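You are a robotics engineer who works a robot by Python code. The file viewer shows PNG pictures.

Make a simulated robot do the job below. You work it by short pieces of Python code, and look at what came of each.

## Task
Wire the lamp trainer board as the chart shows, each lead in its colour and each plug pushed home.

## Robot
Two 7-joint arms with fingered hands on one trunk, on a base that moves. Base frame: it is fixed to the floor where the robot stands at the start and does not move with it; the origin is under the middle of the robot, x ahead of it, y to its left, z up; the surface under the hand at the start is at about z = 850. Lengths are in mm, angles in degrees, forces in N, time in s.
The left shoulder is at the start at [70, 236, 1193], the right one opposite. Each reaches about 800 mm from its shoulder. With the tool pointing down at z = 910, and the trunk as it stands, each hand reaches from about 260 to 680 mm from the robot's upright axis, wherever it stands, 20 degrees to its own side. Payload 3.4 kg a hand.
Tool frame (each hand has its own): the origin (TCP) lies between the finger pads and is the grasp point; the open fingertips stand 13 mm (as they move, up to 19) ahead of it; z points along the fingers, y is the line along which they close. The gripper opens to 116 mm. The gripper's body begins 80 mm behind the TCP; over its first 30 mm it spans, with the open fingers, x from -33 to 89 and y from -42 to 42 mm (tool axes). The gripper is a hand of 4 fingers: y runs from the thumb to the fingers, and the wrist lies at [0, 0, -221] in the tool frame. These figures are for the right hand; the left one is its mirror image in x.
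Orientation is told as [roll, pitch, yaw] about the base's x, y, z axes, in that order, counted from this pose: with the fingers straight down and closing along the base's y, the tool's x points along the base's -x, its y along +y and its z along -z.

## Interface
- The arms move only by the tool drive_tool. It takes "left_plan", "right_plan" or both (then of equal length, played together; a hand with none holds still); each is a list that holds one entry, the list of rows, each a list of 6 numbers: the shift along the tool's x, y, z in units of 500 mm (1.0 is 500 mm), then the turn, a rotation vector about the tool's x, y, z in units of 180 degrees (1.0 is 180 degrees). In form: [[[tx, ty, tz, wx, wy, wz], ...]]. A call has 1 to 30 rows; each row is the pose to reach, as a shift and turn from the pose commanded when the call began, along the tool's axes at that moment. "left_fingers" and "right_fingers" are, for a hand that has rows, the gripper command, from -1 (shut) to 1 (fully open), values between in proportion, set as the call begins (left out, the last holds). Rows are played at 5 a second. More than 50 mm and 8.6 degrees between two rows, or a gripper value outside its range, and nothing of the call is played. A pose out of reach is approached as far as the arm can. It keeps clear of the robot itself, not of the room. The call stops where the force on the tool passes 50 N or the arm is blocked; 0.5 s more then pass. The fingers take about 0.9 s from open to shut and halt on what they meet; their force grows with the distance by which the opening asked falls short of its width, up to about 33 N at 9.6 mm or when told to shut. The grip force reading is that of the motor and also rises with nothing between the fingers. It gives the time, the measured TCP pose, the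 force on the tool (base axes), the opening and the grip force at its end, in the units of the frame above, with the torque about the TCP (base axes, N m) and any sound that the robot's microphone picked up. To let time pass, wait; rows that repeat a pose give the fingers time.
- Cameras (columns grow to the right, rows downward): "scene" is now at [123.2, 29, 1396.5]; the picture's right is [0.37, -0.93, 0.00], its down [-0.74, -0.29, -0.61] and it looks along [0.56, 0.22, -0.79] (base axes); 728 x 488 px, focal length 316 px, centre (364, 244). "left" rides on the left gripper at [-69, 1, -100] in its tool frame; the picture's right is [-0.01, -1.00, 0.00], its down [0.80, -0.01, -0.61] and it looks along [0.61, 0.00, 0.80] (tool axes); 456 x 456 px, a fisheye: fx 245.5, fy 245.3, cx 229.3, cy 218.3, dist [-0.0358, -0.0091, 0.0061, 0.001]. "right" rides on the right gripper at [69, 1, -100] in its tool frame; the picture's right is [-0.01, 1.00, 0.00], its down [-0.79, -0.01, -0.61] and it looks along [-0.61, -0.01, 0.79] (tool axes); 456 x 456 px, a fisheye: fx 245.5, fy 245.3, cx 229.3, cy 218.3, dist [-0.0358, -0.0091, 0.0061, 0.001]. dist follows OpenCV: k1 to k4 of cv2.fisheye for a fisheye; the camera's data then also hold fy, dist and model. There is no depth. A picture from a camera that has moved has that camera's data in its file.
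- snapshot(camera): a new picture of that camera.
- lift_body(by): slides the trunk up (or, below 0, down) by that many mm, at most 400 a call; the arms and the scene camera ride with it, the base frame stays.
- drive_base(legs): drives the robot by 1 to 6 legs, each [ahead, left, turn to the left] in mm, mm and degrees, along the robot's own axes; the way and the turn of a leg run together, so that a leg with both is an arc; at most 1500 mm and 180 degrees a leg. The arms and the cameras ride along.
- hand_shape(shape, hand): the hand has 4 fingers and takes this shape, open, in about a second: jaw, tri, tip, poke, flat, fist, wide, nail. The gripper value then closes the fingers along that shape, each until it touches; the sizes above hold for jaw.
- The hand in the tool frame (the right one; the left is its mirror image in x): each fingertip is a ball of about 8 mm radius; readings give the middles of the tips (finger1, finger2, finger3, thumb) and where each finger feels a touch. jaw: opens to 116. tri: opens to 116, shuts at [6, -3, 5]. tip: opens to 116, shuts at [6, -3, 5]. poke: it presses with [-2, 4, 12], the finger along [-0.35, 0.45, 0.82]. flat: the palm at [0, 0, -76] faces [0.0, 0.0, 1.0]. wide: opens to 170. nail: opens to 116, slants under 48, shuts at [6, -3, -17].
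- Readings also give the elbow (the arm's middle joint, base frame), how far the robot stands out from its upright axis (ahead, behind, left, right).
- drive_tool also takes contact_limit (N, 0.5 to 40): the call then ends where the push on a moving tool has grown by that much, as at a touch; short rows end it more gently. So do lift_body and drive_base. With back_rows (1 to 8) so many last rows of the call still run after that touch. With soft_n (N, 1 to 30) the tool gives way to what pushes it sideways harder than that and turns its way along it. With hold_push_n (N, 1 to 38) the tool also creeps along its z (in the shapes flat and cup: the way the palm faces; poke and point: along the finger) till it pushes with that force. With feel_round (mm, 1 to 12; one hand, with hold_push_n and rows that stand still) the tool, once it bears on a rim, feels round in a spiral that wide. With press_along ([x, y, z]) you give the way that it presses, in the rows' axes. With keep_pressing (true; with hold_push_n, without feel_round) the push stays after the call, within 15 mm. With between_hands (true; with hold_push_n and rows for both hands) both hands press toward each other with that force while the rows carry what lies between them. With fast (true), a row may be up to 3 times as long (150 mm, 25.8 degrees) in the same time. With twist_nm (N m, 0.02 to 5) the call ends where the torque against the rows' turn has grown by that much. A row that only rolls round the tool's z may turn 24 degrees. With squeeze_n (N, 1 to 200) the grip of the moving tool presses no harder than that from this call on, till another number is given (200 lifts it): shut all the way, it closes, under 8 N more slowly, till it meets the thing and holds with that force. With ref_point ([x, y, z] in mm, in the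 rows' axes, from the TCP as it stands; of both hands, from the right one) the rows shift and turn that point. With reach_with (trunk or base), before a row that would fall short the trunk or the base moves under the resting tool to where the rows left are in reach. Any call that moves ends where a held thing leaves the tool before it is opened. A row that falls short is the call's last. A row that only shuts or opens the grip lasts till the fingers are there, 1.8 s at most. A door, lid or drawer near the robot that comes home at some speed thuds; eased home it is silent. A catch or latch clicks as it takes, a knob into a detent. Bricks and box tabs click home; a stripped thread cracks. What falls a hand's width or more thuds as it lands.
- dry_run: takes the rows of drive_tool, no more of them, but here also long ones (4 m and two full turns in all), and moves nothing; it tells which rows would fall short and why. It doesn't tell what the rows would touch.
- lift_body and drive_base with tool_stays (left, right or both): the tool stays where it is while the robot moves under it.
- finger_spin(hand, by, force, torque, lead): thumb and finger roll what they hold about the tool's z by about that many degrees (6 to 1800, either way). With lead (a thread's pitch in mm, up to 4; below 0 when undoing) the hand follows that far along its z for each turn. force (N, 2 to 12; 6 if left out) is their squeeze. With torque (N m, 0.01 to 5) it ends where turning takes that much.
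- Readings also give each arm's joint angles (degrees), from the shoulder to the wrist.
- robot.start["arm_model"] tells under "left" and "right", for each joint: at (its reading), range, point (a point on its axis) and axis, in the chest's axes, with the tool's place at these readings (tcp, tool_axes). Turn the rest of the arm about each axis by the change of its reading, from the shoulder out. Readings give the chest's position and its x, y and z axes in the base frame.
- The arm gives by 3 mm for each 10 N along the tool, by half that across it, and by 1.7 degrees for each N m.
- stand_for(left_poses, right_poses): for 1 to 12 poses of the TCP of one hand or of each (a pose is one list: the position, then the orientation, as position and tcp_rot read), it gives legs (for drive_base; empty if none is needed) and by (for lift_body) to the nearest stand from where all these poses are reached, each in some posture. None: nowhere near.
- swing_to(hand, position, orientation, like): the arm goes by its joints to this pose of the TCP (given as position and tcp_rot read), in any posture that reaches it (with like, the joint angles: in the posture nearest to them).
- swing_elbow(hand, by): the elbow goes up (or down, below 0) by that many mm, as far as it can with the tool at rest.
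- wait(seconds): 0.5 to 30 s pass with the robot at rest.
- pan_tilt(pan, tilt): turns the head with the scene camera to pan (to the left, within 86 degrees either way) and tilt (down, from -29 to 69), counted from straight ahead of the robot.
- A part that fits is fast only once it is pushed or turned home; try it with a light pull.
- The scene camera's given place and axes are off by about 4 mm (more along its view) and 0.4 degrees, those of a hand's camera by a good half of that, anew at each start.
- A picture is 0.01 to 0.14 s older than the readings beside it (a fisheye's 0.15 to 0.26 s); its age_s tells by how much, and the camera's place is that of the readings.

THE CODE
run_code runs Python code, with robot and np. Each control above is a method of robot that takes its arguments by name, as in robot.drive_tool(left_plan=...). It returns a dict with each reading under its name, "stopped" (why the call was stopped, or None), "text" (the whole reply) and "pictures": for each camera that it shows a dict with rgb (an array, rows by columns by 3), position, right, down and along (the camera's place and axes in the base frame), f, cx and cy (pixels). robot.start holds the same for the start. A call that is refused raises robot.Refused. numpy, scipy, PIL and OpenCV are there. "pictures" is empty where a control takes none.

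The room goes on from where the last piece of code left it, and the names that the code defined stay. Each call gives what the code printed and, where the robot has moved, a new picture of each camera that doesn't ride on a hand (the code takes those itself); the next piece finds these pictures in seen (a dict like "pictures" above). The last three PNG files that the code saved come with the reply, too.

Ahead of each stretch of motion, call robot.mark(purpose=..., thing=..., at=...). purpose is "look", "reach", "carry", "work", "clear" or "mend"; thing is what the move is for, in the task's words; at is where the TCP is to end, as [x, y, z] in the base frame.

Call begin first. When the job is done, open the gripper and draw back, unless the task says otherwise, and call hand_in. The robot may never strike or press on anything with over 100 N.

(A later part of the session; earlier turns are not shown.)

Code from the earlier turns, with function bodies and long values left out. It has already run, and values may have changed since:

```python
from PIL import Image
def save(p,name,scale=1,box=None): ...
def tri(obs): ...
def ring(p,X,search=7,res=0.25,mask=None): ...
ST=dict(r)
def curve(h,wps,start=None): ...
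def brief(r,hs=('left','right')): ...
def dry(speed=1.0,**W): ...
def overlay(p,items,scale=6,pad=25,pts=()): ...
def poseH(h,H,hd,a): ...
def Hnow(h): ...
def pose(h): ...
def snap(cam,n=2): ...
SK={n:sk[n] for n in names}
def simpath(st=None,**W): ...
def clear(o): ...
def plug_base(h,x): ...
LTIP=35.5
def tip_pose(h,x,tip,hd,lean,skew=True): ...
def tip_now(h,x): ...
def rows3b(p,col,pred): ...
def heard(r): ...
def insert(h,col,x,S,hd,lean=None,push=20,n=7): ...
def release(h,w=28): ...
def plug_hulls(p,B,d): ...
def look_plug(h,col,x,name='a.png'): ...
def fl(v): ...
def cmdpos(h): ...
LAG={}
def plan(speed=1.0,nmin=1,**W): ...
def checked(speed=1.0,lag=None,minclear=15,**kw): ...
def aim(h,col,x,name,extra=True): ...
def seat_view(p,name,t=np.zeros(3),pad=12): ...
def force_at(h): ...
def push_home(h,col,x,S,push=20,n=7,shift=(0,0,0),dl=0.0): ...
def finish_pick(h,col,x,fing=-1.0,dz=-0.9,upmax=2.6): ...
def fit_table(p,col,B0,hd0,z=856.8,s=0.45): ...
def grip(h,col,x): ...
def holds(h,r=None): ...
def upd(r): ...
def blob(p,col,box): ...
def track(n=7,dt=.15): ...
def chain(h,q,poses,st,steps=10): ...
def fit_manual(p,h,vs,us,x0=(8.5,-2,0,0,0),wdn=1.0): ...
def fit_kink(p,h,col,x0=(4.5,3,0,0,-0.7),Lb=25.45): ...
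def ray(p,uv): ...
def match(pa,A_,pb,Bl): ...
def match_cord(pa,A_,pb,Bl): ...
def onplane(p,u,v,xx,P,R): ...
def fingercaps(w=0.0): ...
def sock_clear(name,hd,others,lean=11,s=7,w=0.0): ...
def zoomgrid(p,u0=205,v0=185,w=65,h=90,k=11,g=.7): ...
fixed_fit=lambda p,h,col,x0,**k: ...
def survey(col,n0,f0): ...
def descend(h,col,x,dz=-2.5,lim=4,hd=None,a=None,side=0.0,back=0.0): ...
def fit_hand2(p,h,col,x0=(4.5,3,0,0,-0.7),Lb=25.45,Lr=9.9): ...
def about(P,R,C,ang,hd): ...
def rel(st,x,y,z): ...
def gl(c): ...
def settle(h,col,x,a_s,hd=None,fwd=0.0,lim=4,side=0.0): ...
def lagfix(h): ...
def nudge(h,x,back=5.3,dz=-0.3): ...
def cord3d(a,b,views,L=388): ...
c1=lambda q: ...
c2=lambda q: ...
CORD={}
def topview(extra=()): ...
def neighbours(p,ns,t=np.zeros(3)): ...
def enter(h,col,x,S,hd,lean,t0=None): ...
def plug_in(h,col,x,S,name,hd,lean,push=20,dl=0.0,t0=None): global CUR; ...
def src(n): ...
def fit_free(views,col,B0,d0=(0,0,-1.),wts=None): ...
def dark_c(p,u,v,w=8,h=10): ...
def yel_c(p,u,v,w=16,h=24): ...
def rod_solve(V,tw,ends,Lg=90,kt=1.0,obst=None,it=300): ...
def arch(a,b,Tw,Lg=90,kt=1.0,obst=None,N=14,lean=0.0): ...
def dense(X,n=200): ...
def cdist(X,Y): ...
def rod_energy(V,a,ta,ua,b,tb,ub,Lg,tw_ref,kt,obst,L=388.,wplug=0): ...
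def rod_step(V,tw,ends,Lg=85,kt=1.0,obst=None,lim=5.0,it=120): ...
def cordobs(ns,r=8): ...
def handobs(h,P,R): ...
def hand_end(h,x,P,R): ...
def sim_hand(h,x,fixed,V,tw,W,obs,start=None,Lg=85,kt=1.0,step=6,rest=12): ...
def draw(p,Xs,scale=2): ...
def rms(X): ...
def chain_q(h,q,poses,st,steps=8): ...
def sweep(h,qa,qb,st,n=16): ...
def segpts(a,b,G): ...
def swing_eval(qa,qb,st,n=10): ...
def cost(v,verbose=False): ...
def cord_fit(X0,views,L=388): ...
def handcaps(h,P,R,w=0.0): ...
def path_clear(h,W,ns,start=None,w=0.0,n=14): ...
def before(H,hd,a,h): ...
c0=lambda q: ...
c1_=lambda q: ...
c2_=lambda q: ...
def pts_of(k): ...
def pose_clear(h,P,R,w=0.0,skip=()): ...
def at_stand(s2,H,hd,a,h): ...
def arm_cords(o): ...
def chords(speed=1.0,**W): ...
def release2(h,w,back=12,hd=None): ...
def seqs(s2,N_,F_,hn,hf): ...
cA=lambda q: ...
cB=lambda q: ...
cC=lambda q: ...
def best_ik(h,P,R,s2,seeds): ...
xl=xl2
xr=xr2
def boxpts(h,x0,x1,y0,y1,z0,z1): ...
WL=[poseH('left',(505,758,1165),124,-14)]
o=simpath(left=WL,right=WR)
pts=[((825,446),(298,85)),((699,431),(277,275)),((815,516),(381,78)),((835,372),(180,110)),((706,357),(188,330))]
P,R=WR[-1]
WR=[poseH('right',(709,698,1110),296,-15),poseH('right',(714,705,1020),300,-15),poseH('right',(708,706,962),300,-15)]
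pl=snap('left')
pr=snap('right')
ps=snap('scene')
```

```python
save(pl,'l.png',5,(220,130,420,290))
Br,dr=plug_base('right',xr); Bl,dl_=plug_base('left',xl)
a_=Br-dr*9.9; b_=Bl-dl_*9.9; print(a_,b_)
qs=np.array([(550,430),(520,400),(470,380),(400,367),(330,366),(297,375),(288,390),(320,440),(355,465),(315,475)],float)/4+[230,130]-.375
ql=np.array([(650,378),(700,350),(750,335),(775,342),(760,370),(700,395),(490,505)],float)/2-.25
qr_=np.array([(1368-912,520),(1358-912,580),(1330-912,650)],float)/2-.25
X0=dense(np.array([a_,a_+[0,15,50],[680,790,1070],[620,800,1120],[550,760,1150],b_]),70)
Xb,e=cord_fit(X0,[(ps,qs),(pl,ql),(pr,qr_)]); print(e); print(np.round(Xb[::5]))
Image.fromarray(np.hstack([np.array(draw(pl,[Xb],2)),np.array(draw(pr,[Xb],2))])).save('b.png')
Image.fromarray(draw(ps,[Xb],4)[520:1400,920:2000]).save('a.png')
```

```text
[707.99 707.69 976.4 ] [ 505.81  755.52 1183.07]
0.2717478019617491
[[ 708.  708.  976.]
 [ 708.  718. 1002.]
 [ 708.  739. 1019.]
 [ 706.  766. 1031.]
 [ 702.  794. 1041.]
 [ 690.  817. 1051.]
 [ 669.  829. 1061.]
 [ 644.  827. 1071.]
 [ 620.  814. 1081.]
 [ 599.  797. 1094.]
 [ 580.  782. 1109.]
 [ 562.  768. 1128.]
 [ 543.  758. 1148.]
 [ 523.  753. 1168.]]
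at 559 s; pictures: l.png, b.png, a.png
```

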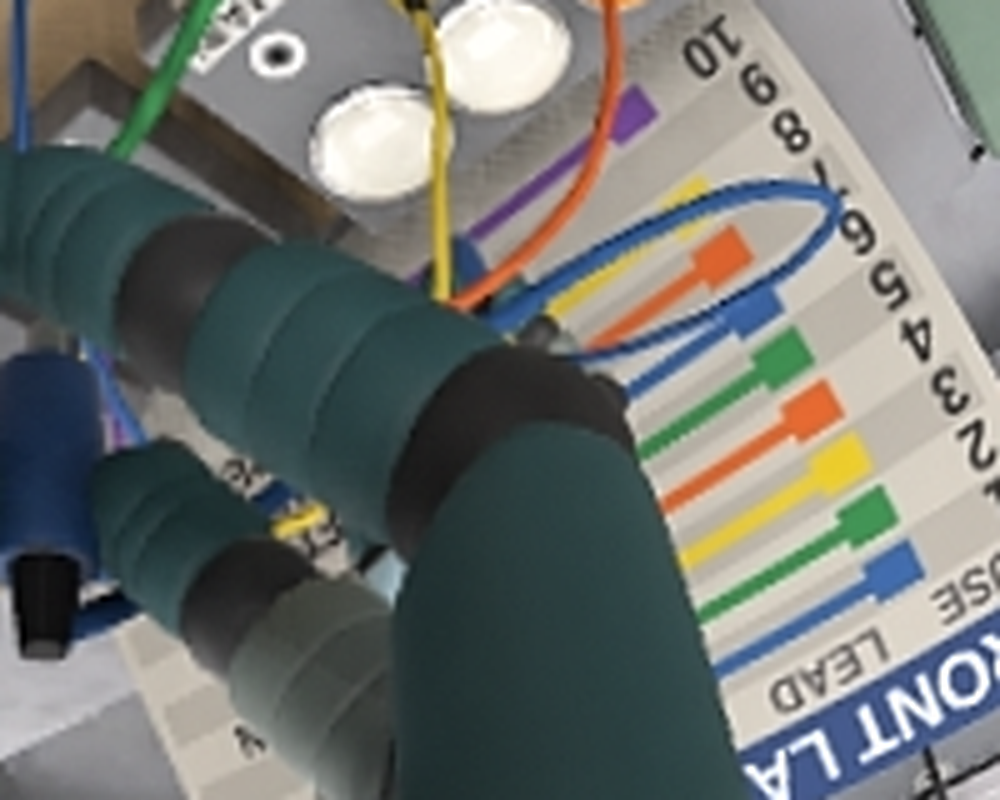

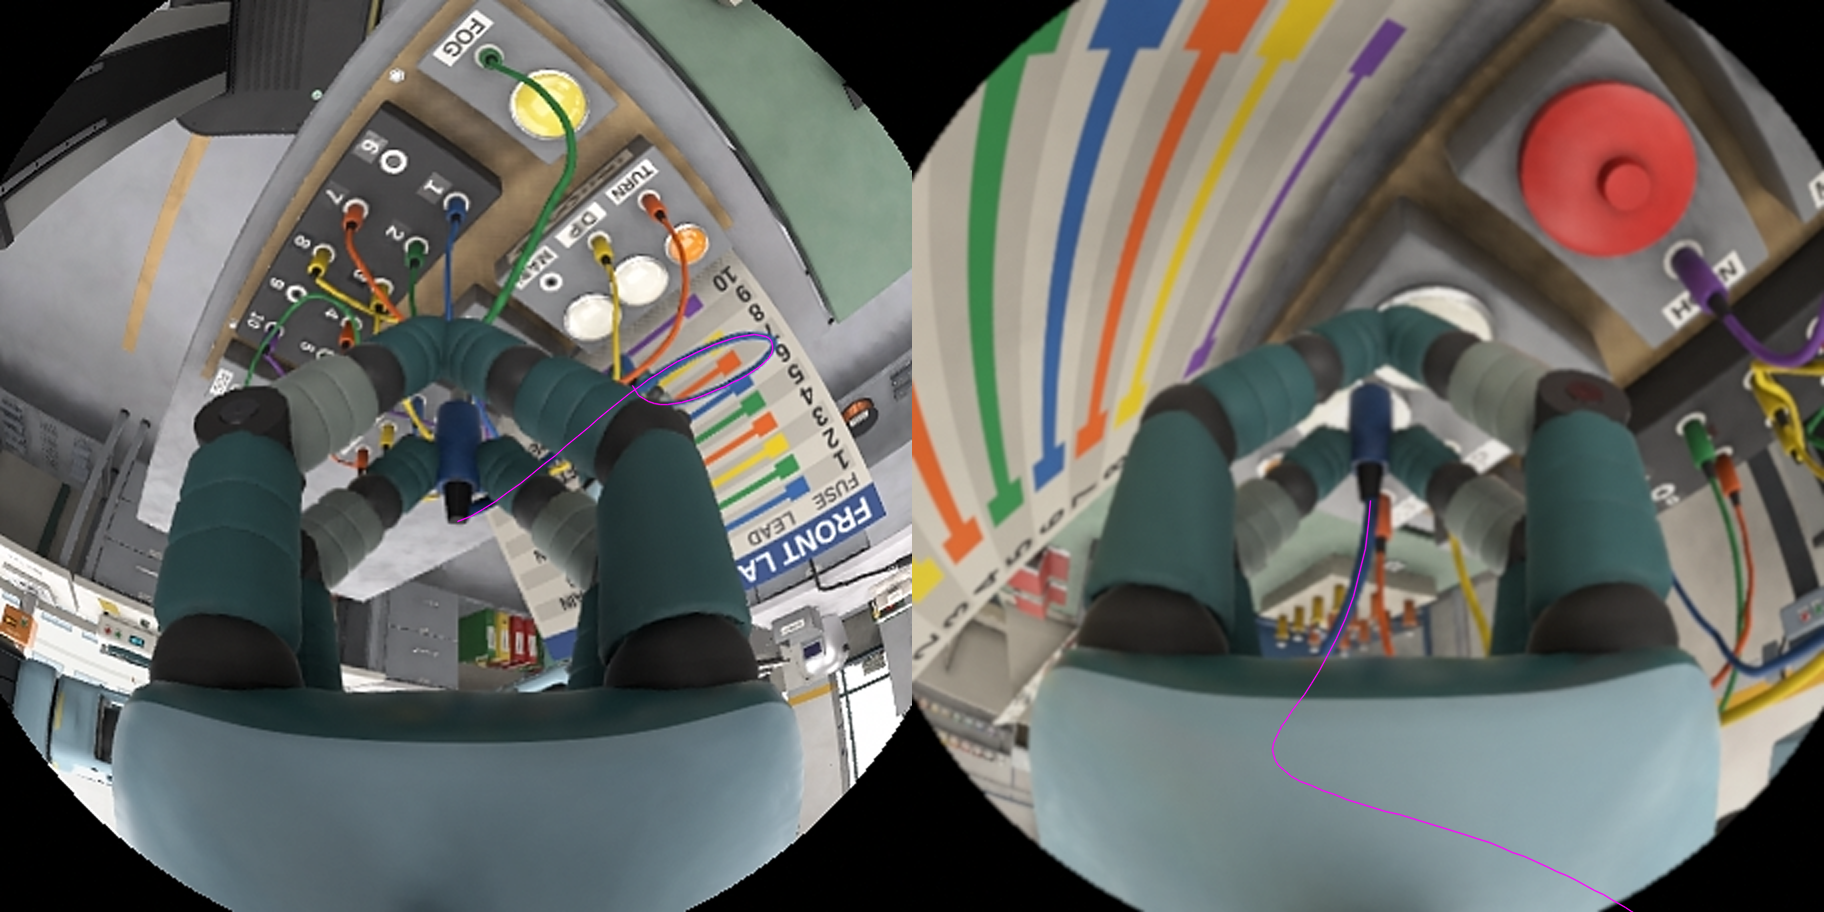

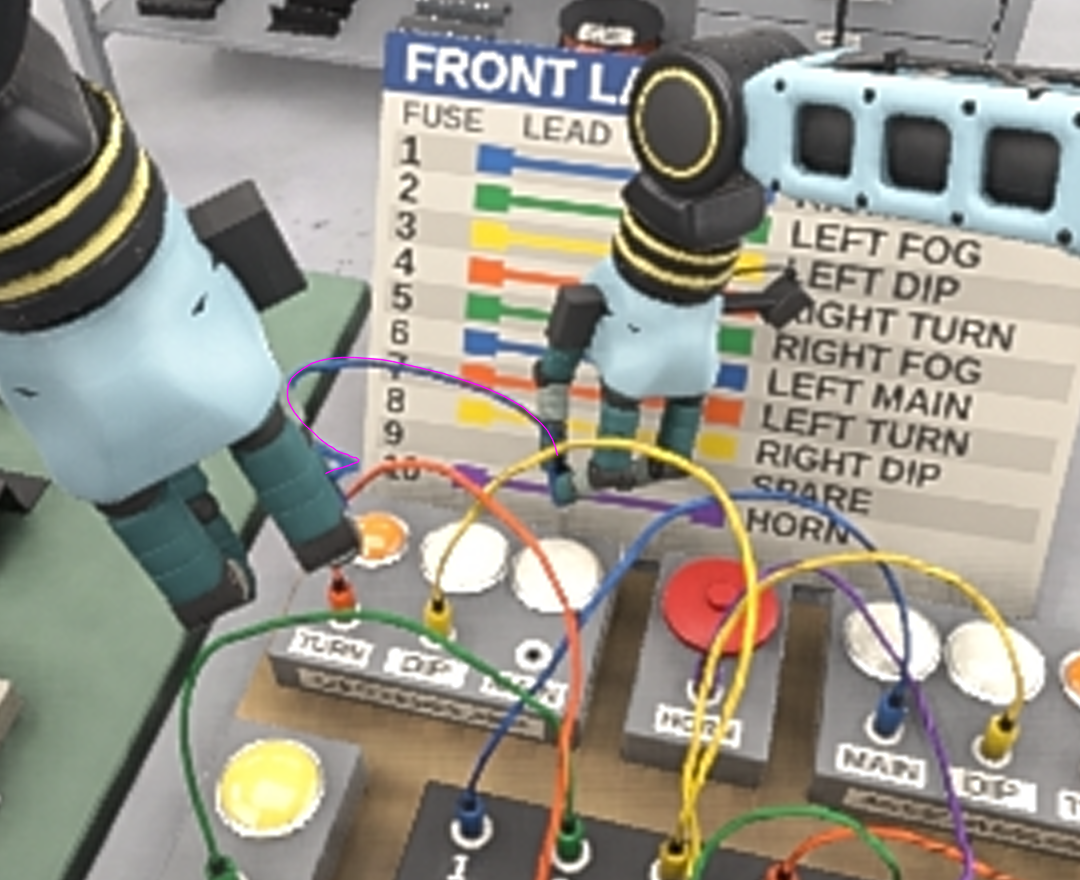

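```python
xr2,e=fit_hand2(pr,'right','blue',xr); print(xr2,e)
Image.fromarray(overlay(pr,[plug_base('right',xr2)],pad=25)).save('a.png')
hov=tip_pose('right',xr,SK['LM']+[0,0,13],300,15.5)
WR=[poseH('right',(655,707,958),300,-15.3),hov]
WL=[poseH('left',(442,706,1213),124,-14)]
LAG.clear(); LAG.update({'right':3})
o=simpath(left=WL,right=WR); clear(o); chords(0.25,left=WL,right=WR); dry(0.25,left=WL,right=WR); LAG.clear()
path_clear('right',WR,['y3','b1','o7','y8','p10'],n=8)
P,R=tip_pose('right',xr,SK['LM']-[0,0,10],300,14); print(pose_clear('right',P,R,skip=('y3',)), [np.round(P+R@np.array(t),1) for t in ST['right_fingertips']])
```

```text
[ 3.56  1.85  1.65 -0.7  -1.  ] [ 0.   -0.    0.02  8.  ]
left max err 0.0 min margin 28 end q [110.  25. -80. 116. 111. -84. -76.] elbow [ 274. 1039. 1376.]
right max err 0.0 min margin 12 end q [  79.   41.  -97.   87.   95.  -66. -143.] elbow [ 547.  371. 1236.]
clearance [196. 205. 206. 192. 171.]
chord [297. 315. 322. 328. 329. 326.]
12 every row is in reach
left fingertips at the last pose, as now bent (base frame): [[416.0, 733.0, 1202.0], [433.0, 700.0, 1211.0], [452.0, 713.0, 1211.0], [424.0, 738.0, 1203.0]]
right fingertips at the last pose, as now bent (base frame): [[638.0, 674.0, 936.0], [617.0, 704.0, 945.0], [636.0, 715.0, 945.0], [646.0, 679.0, 937.0]]
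y3 [25, 14, 4, -8, -20, -16, -21, -22]
b1 [60, 51, 40, 29, 19, 9, 0, -8]
o7 [85, 76, 67, 58, 49, 40, 32, 25]
y8 [72, 63, 54, 47, 40, 35, 31, 28]
p10 [65, 57, 50, 43, 37, 33, 30, 30]
[(-3, 'b1'), (26, 'H'), (26, 'p10')] [array([640.1, 673.5, 913. ]), array([617.6, 704.7, 920.5]), array([636.7, 715.9, 920.7]), array([646.8, 678.9, 914.9])]
at 559 s; pictures: scene, a.png
```

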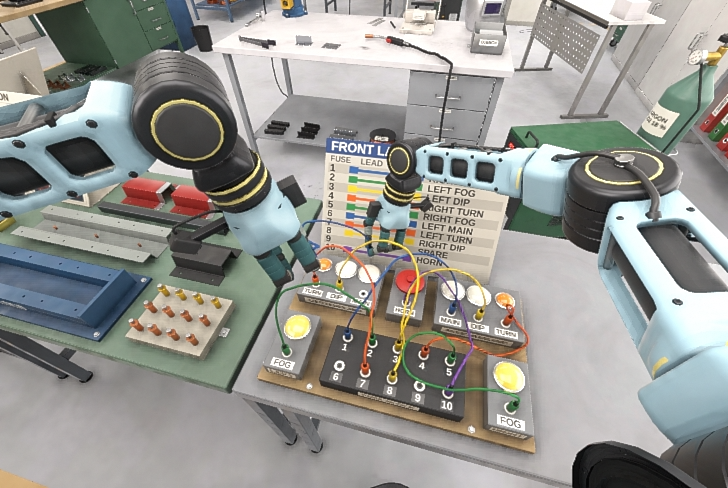

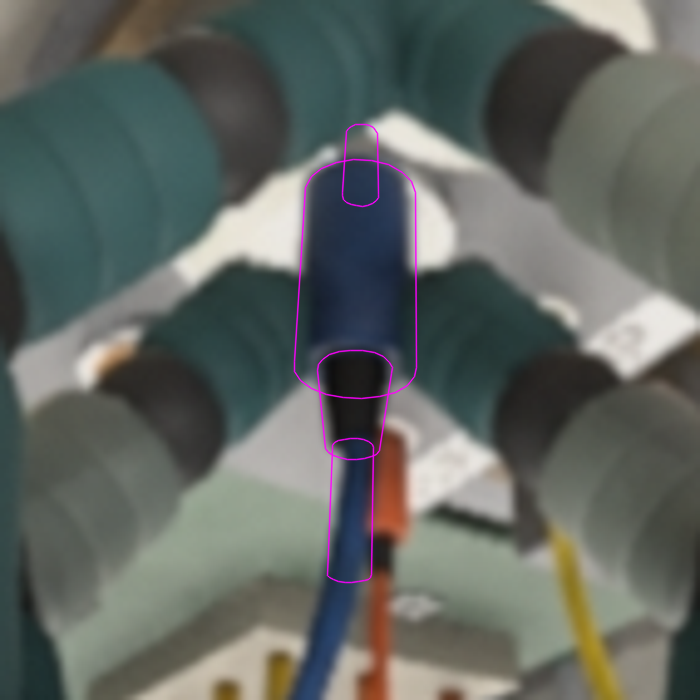

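```python
xr=np.array([3.5,1.7,0.6,-0.78,-1.0])
hov=tip_pose('right',xr,SK['LM']+[0,0,13],300,16)
WR=[poseH('right',(655,707,958),300,-15.6),hov]
r=checked(speed=0.25,lag={'right':3},left=WL,right=WR)
holds('left'); holds('right'); print(Hnow('left'),Hnow('right'))
xr2,S=aim('right','blue',xr,'LM')
ps=snap('scene'); save(ps,'s.png',4,(230,130,530,400))
```

```text
left [430.0, 722.4, 1210.4] [0.0, 14.1, 124.2] F [0.6, 0.3, -0.5] w 0.0 g 33.0 q [110.0, 25.0, -80.0, 116.0, 111.0, -84.0, -76.0]
right [635.3, 692.3, 942.8] [-0.5, -16.0, 120.1] F [0.7, 0.6, 0.6] w 0.1 g 33.3 q [92.0, 39.0, -115.0, 89.0, 106.0, -56.0, -144.0]
t 561.9 stopped None chest [123.5, 614.5, 1279.5] ['left_touch: [-, [19.4, 6.5, 4.6], [18.8, -8.1, 4.6], -]', 'right_touch: [-, [-18.6, 5.7, 6.0], [-19.6, -7.9, 5.4], -]', "left joints allow a turn about the tool's z of: [100.0, -280.0]", "right joints allow a turn about the tool's z of: [330.0, -30.0]"]
left holds: half gap 7.3, offset 0.1
right holds: half gap 6.8, offset 0.1
[ 441.02  706.19 1210.37] [625.51 709.27 943.42]
no rings
[ 3.44  1.59  1.55 -0.73 -1.  ] [ 0.   -0.    0.01  9.  ] tip-socket [-2.26 -0.32 12.26] axis [0.007, -0.05, -0.999]
at 562 s; pictures: scene, a.png, h.png, s.png
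```

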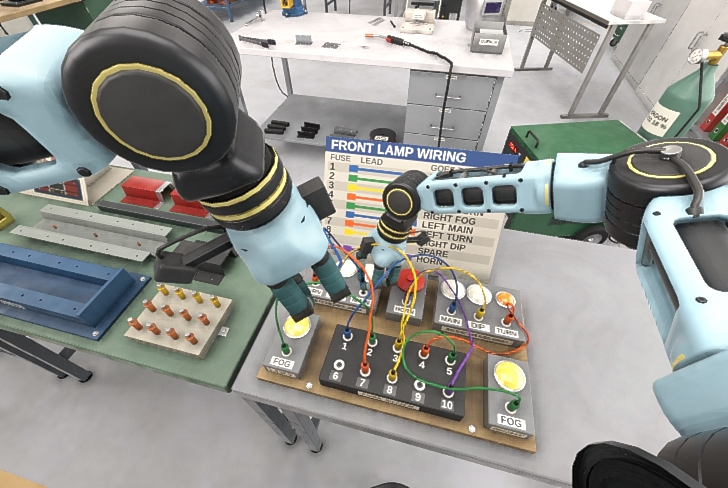

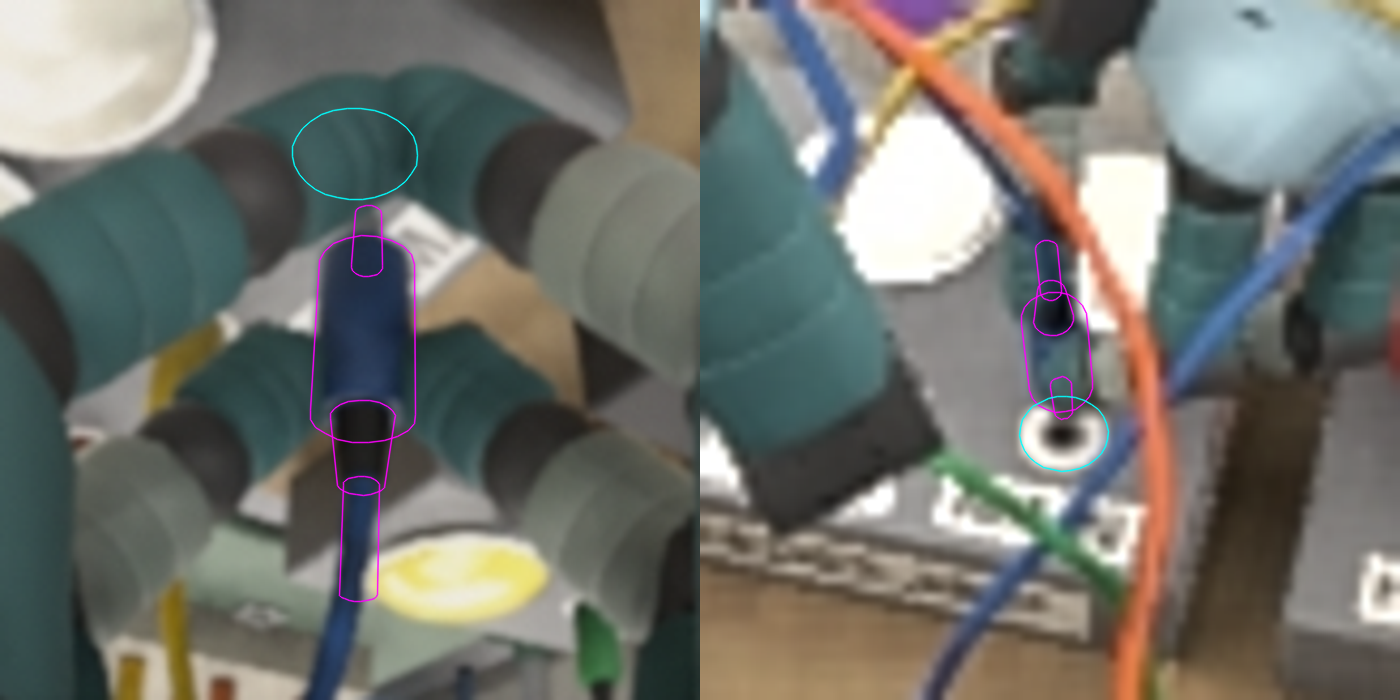

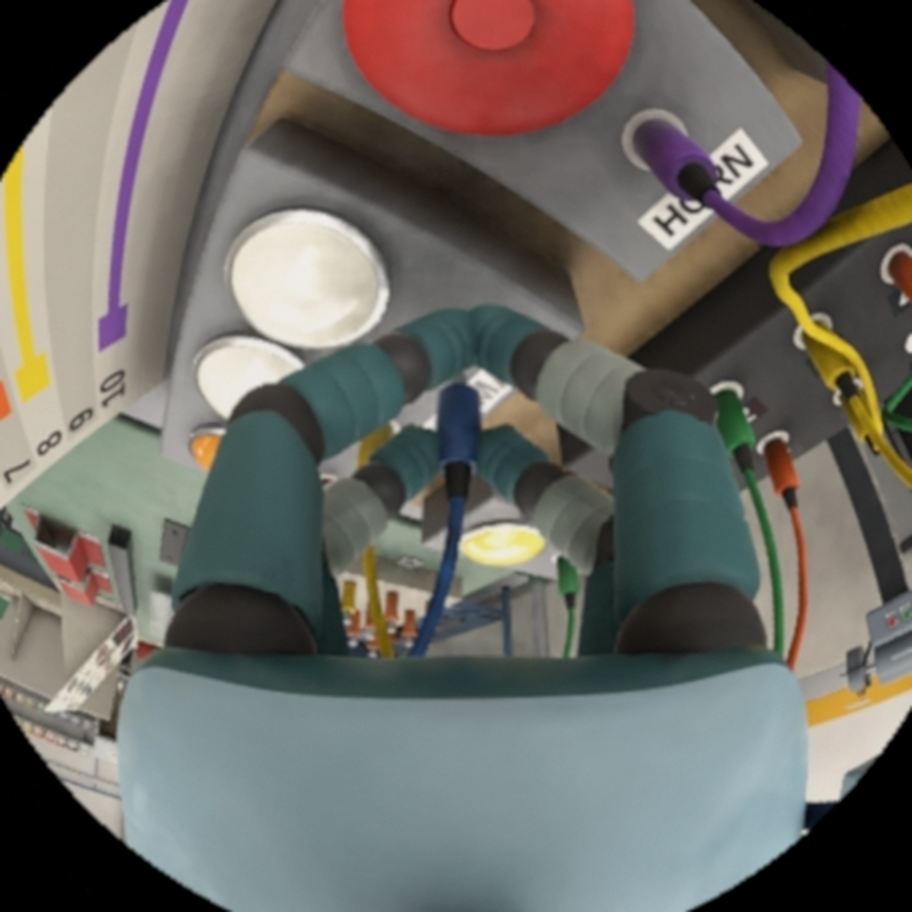

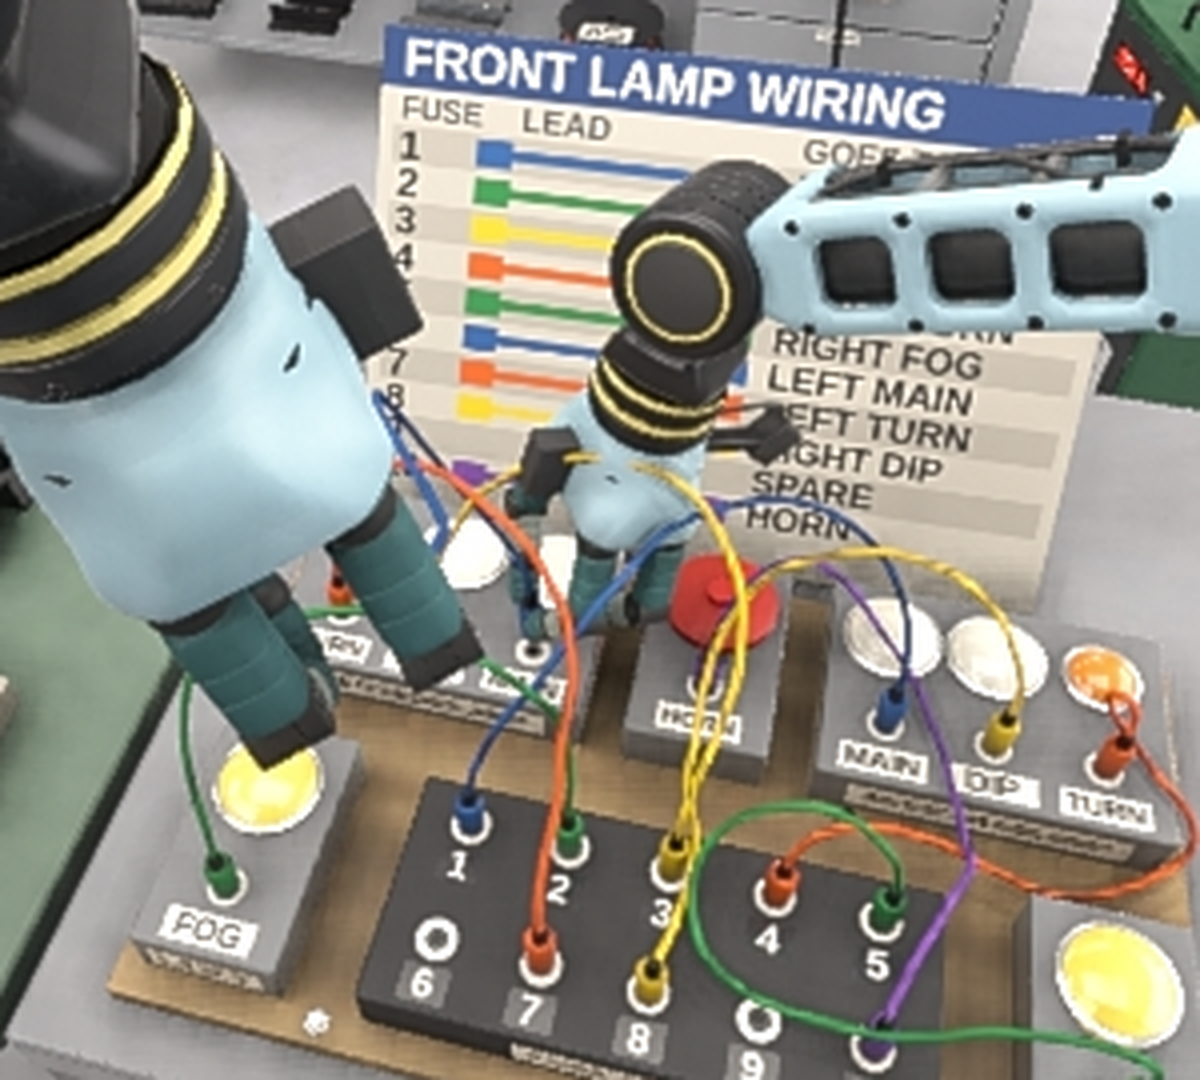

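```python
pr=snap('right',4)
Image.fromarray(neighbours(pr,['H','2','7','3'])).save('a.png')
print(lagfix('right'), tip_now('right',xr2)-SK['LM'])
for n in ['H','2','7','3','4']:
    Y,sc_=ring(pr,SK[n],search=4,res=.2); print(n,np.round(Y-SK[n],1),round(sc_,2))
for n in ['LM','6','9']:
    Y,sc_=ring(ps,SK[n],search=4,res=.2); print('scene',n,np.round(Y-SK[n],1),round(sc_,2))
pl=snap('left',4)
for n in ['LM','6','9']:
    Y,sc_=ring(pl,SK[n],search=4,res=.2); print('left',n,np.round(Y-SK[n],1),round(sc_,2))
save(pl,'l.png',2)
```

```text
[-0.11 -0.36 -0.  ] [-2.26 -0.32 12.26]
H [2.2 0.2 0. ] 0.28
2 [ 1.  -1.2  0. ] 0.5
7 [1.6 0.  0. ] 0.52
3 [1.8 0.8 0. ] 0.43
4 [1.8 0.6 0. ] 0.62
scene LM [-1.2  0.4  0. ] 0.68
scene 6 [-0.8  0.2  0. ] 0.88
scene 9 [-1.2  0.2  0. ] 0.85
left LM [1.2 1.6 0. ] 0.8
left 6 [1.8 1.  0. ] 0.9
left 9 [1.4 1.2 0. ] 0.88
at 562 s; pictures: scene, a.png, l.png
```

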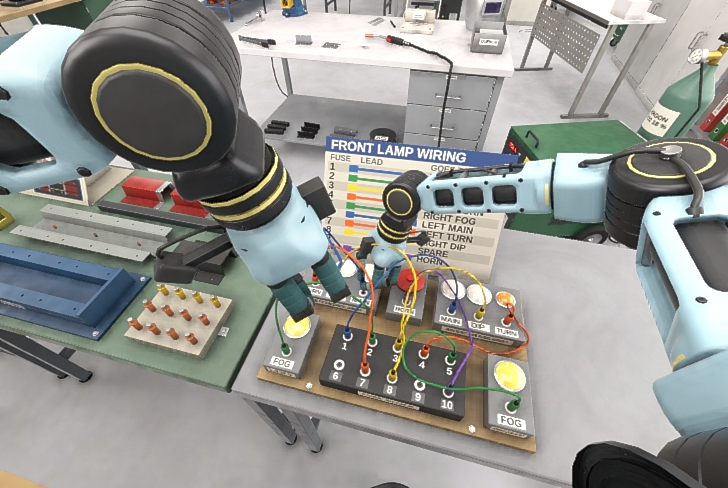

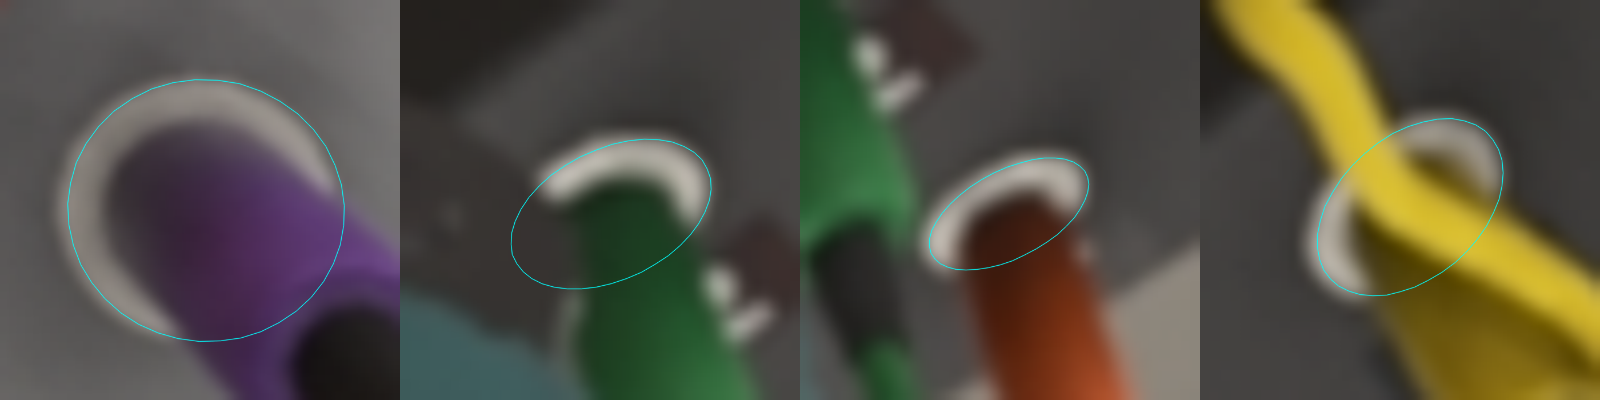

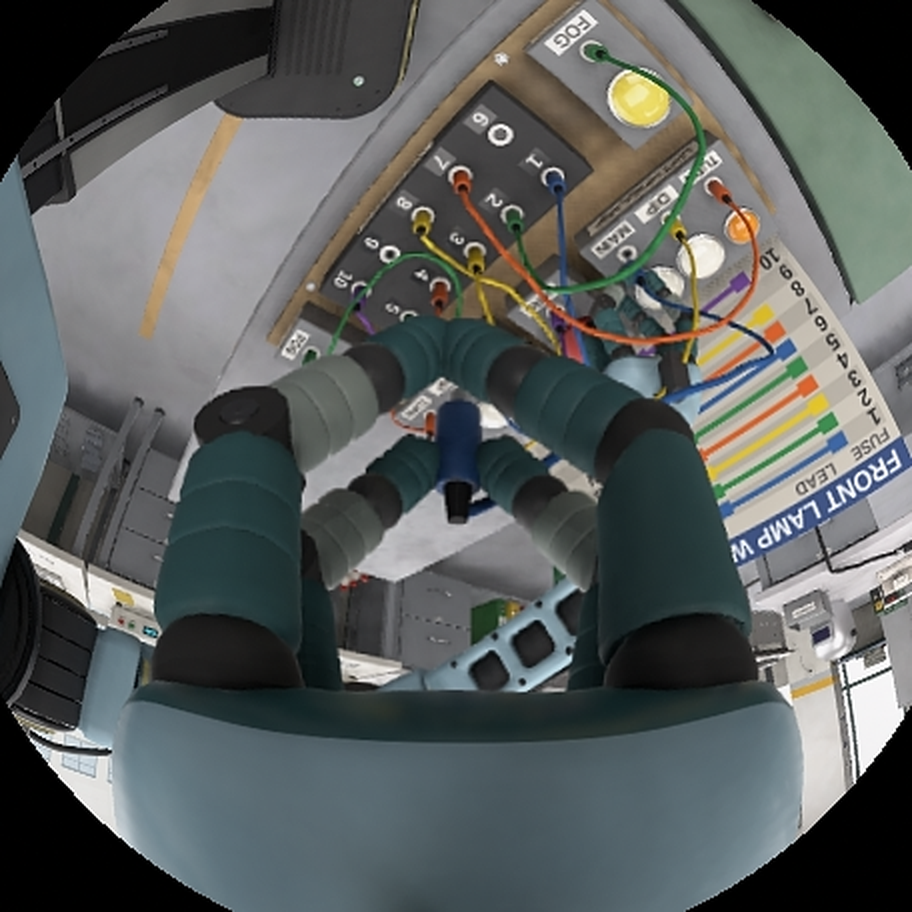

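```python
t=np.array([0.8,0.1,0]); xr=xr2.copy(); xr[2]=0.9
ok=plug_in('right','blue',xr,SK['LM']+t+0.8*lagfix('right'),'LM',300,16.6,dl=-2,t0=t); print(ok)
ps=snap('scene'); save(ps,'s.png',4,(230,130,530,400))
```

```text
no rings
enter [-0.1  1.3 -2.8] [ 3.66 -0.35  0.83 -0.57 -1.  ] F [0.0, -0.3, 4.7] False [] [None, [-19.8, 5.7, 5.7], [-19.0, -7.3, 4.7], None]
push [ -0.8   2.4 -10.7] [ 4.13 -1.69  2.14 -0.77 -1.  ] [-0.8, -0.5, 17.1] None ['heard: snap'] push acts -1 mm from the pinch toward the free pair (Fz 17.1) lean 15.4
True
at 565 s; pictures: scene, b.png, a.png, s.png
```

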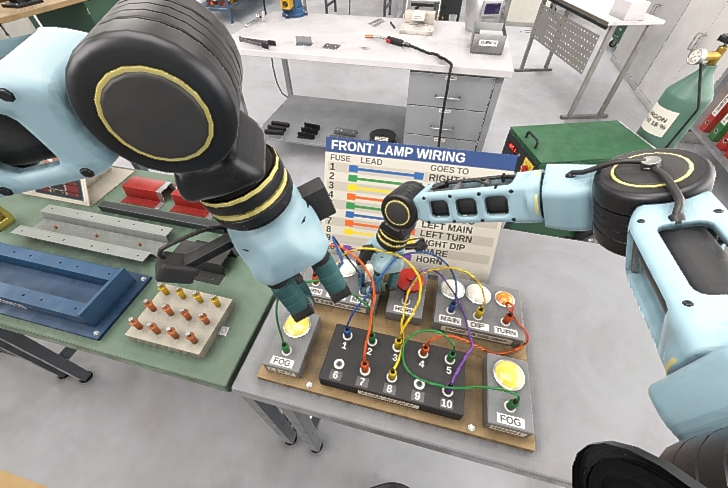

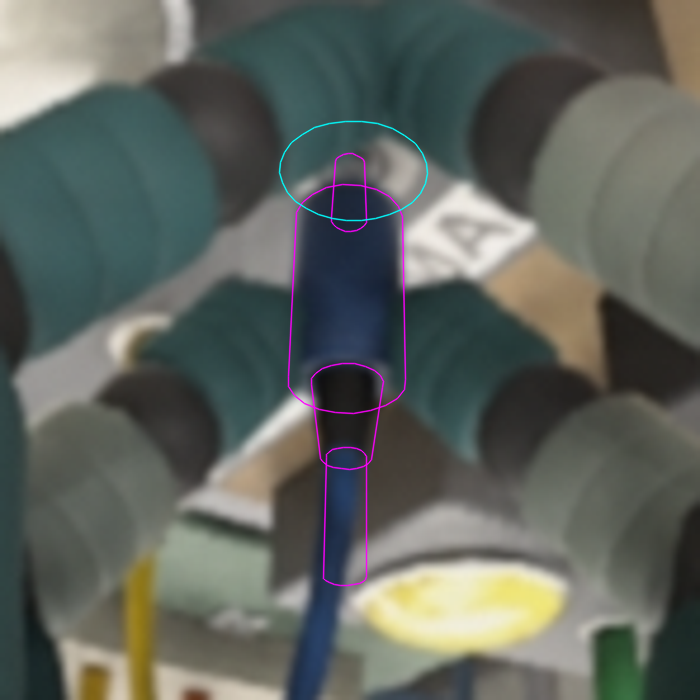

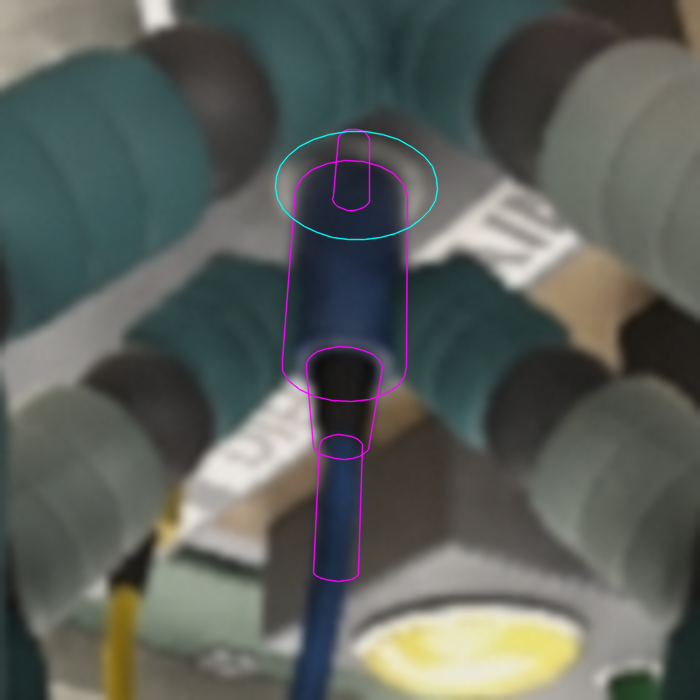

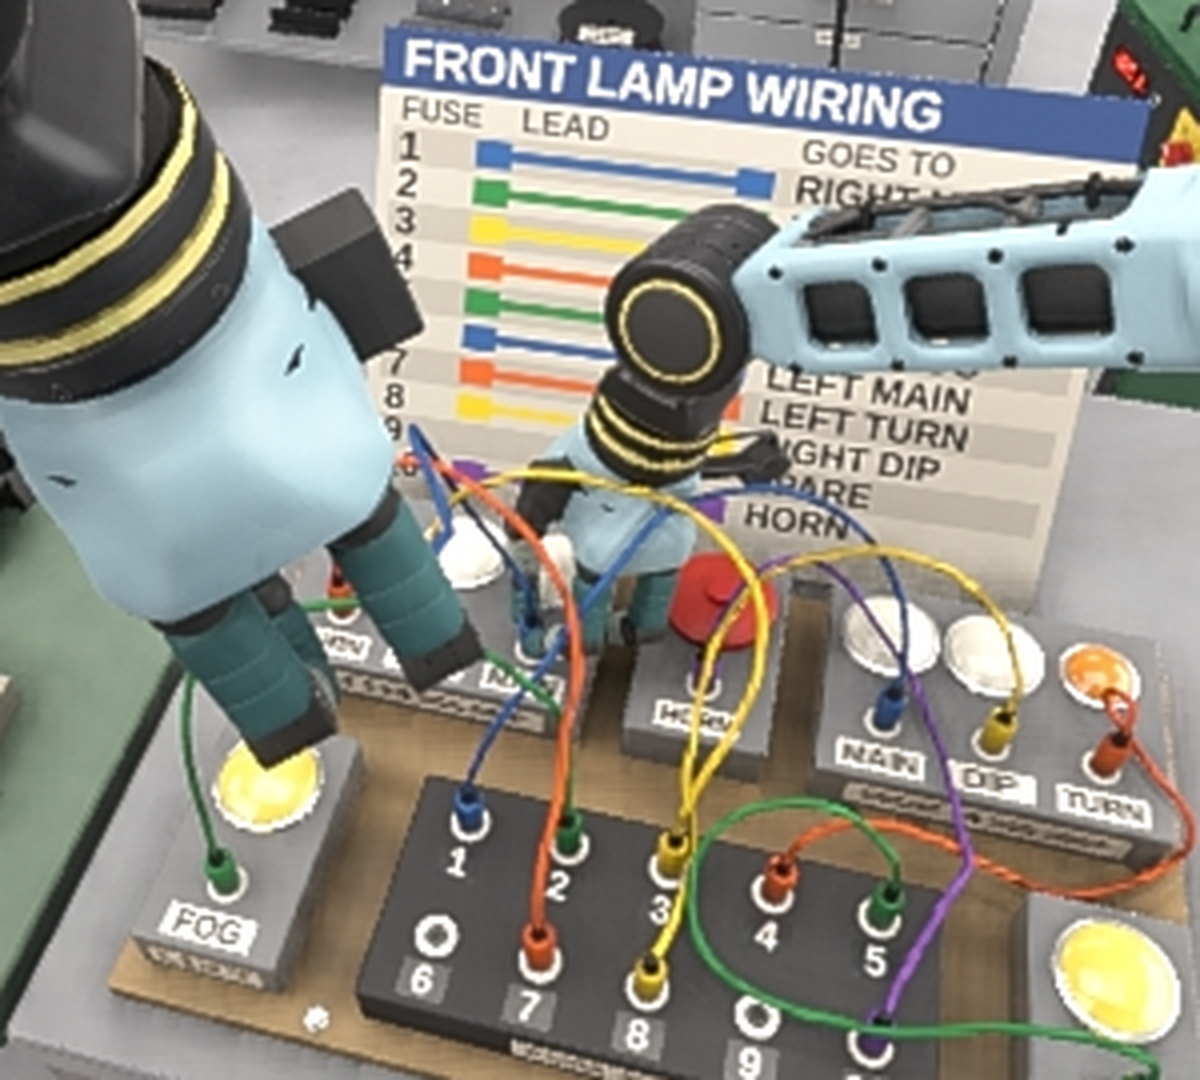

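```python
robot.mark(purpose="clear", thing="blue plug in LEFT MAIN", at=[715,680,975])
r=release2('right',22,back=22,hd=318); brief(r,['right'])
pr=snap('right'); ps=snap('scene'); save(ps,'s.png',4,(230,130,530,400)); save(pr,'h.png',2)
print(Hnow('right'))
```

```text
right [652.5, 678.5, 934.1] [-1.2, -14.9, 120.3] F [-0.6, -0.4, -0.8] w 22.6 g 0.1 q [91.0, 40.0, -114.0, 86.0, 105.0, -57.0, -147.0]
t 566.3 stopped None chest [122.6, 613.4, 1278.5] ['left_touch: [-, [19.0, 5.5, 4.8], [19.1, -8.4, 4.1], -]', "right joints allow a turn about the tool's z of: [330.0, -20.0]"]
[643.19 695.31 934.01]
at 566 s; pictures: scene, s.png, h.png
```

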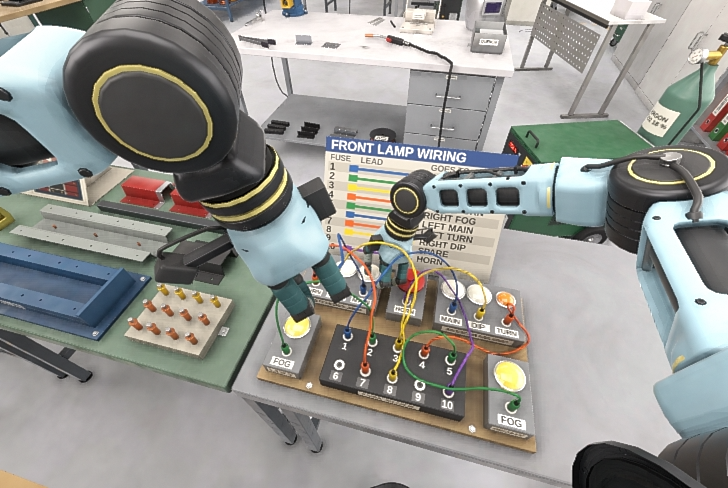

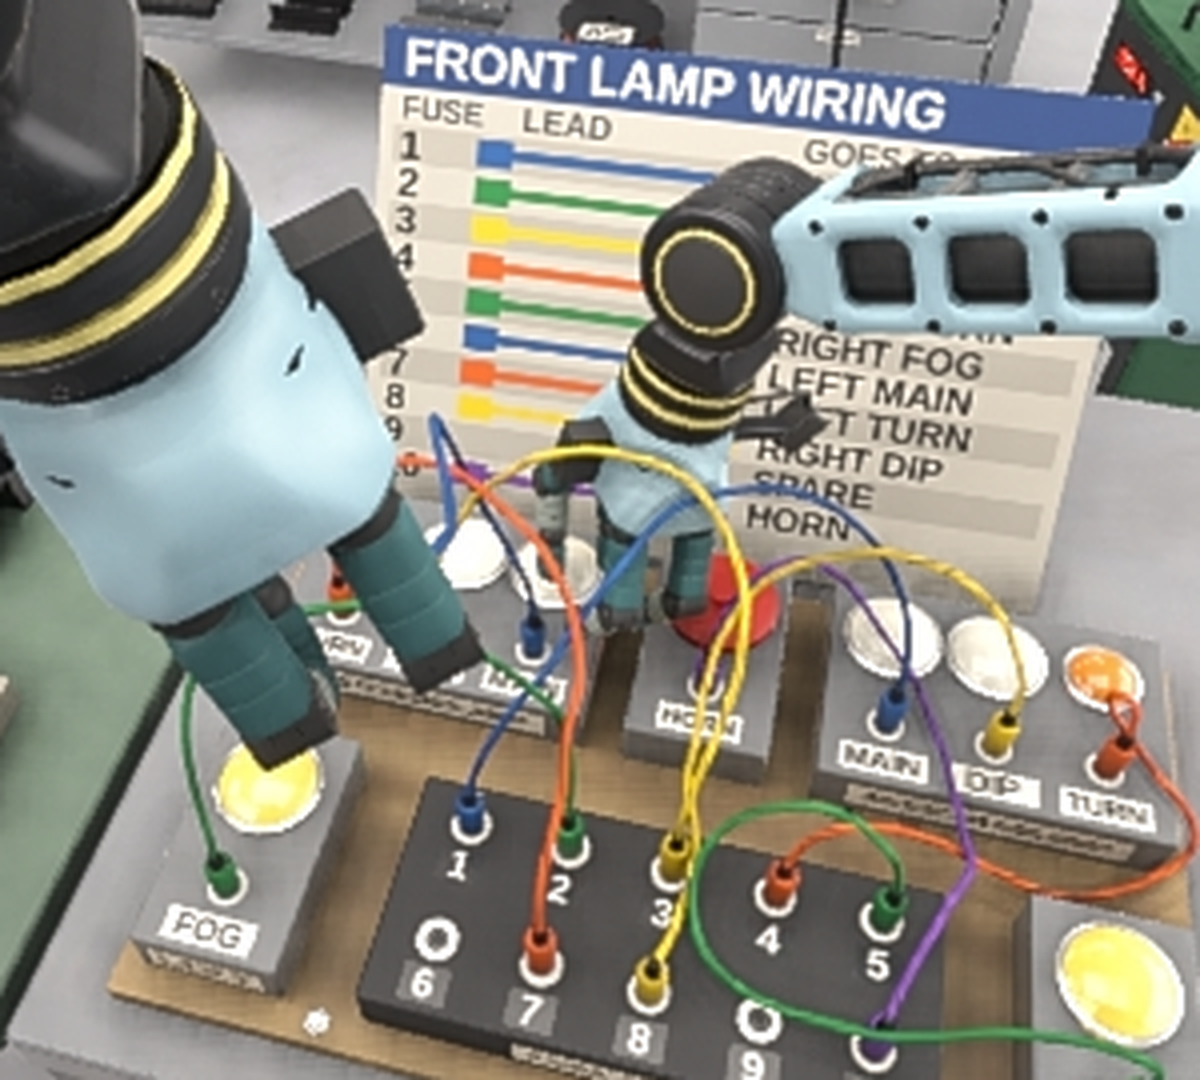

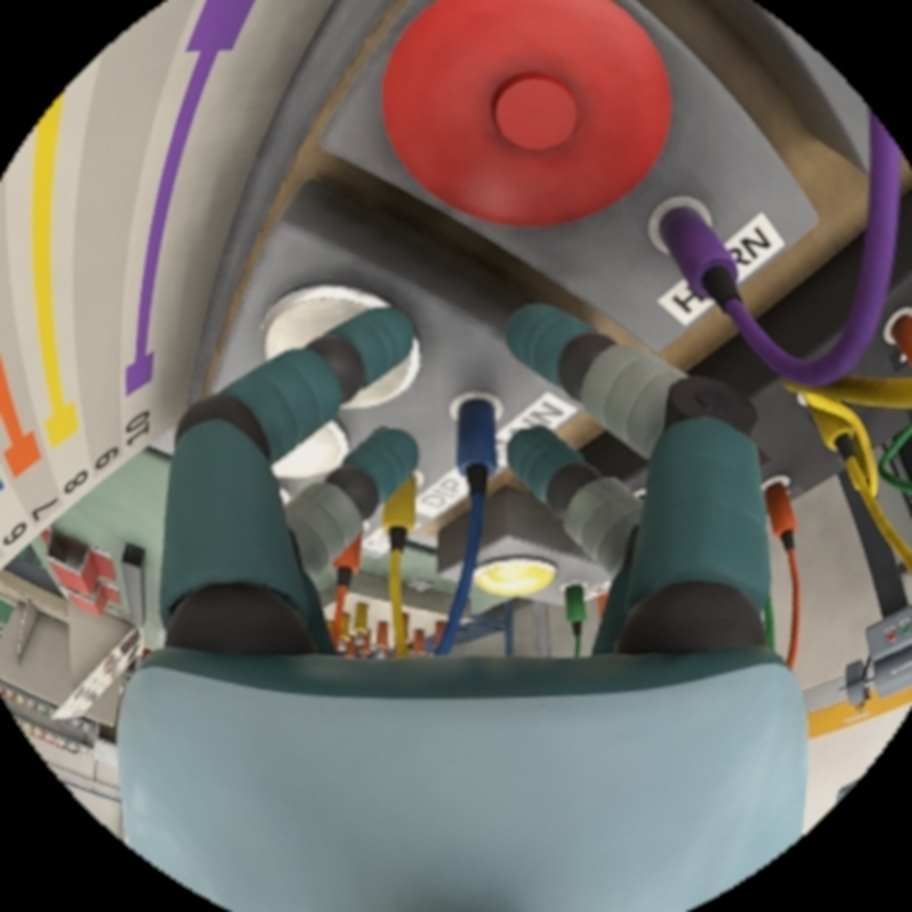

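```python
WR=[poseH('right',(662,694,962),300,-15),poseH('right',(712,696,992),300,-15),poseH('right',(724,692,1070),298,-14),poseH('right',(700,660,1150),288,-12),poseH('right',(640,570,1200),265,-10)]
path_clear('right',WR,['y3','b1','o7','y8','p10'],w=7,n=20)
at,c=curve('right',WR); P,R=at(np.linspace(0,1,20))
print('chart',[round(min((742+0.51*(q[2]-850)-q[0])*0.89-r_ for a,b,r_ in handcaps('right',p_,r2,7) for q in (a,b))) for p_,r2 in zip(P,R)])
o=simpath(right=WR); clear(o); dry(right=WR)
pl=snap('left',4); save(pl,'l.png',5,(220,90,420,290))
```

```text
y3 [-23, -21, -7, 2, 15, 15, 18, 31, 43, 52, 62, 74, 86, 97, 107, 117, 127, 136, 145, 152]
b1 [-4, 6, 21, 33, 44, 48, 53, 61, 72, 83, 90, 95, 102, 109, 116, 125, 134, 143, 151, 158]
o7 [46, 52, 59, 70, 80, 82, 84, 89, 95, 99, 105, 113, 123, 132, 141, 150, 160, 170, 180, 190]
y8 [16, 20, 31, 47, 63, 76, 88, 102, 116, 129, 135, 142, 148, 153, 157, 162, 166, 170, 174, 176]
p10 [11, 18, 29, 43, 60, 75, 91, 107, 121, 133, 143, 153, 163, 171, 179, 187, 195, 203, 211, 217]
chart [73, 71, 64, 51, 39, 39, 45, 53, 61, 72, 86, 101, 116, 131, 144, 158, 173, 188, 202, 216]
right max err 0.0 min margin 14 end q [ 109.   66.  -87.  107.  107.  -97. -108.] elbow [ 495.  258. 1325.]
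clearance [192. 208. 213. 217. 218. 201. 186. 176. 173. 173.]
10 every row is in reach
right fingertips at the last pose, as now bent (base frame): [[619.0, 533.0, 1195.0], [622.0, 571.0, 1201.0], [662.0, 567.0, 1202.0], [657.0, 531.0, 1195.0]]
at 566 s; pictures: scene, l.png
```

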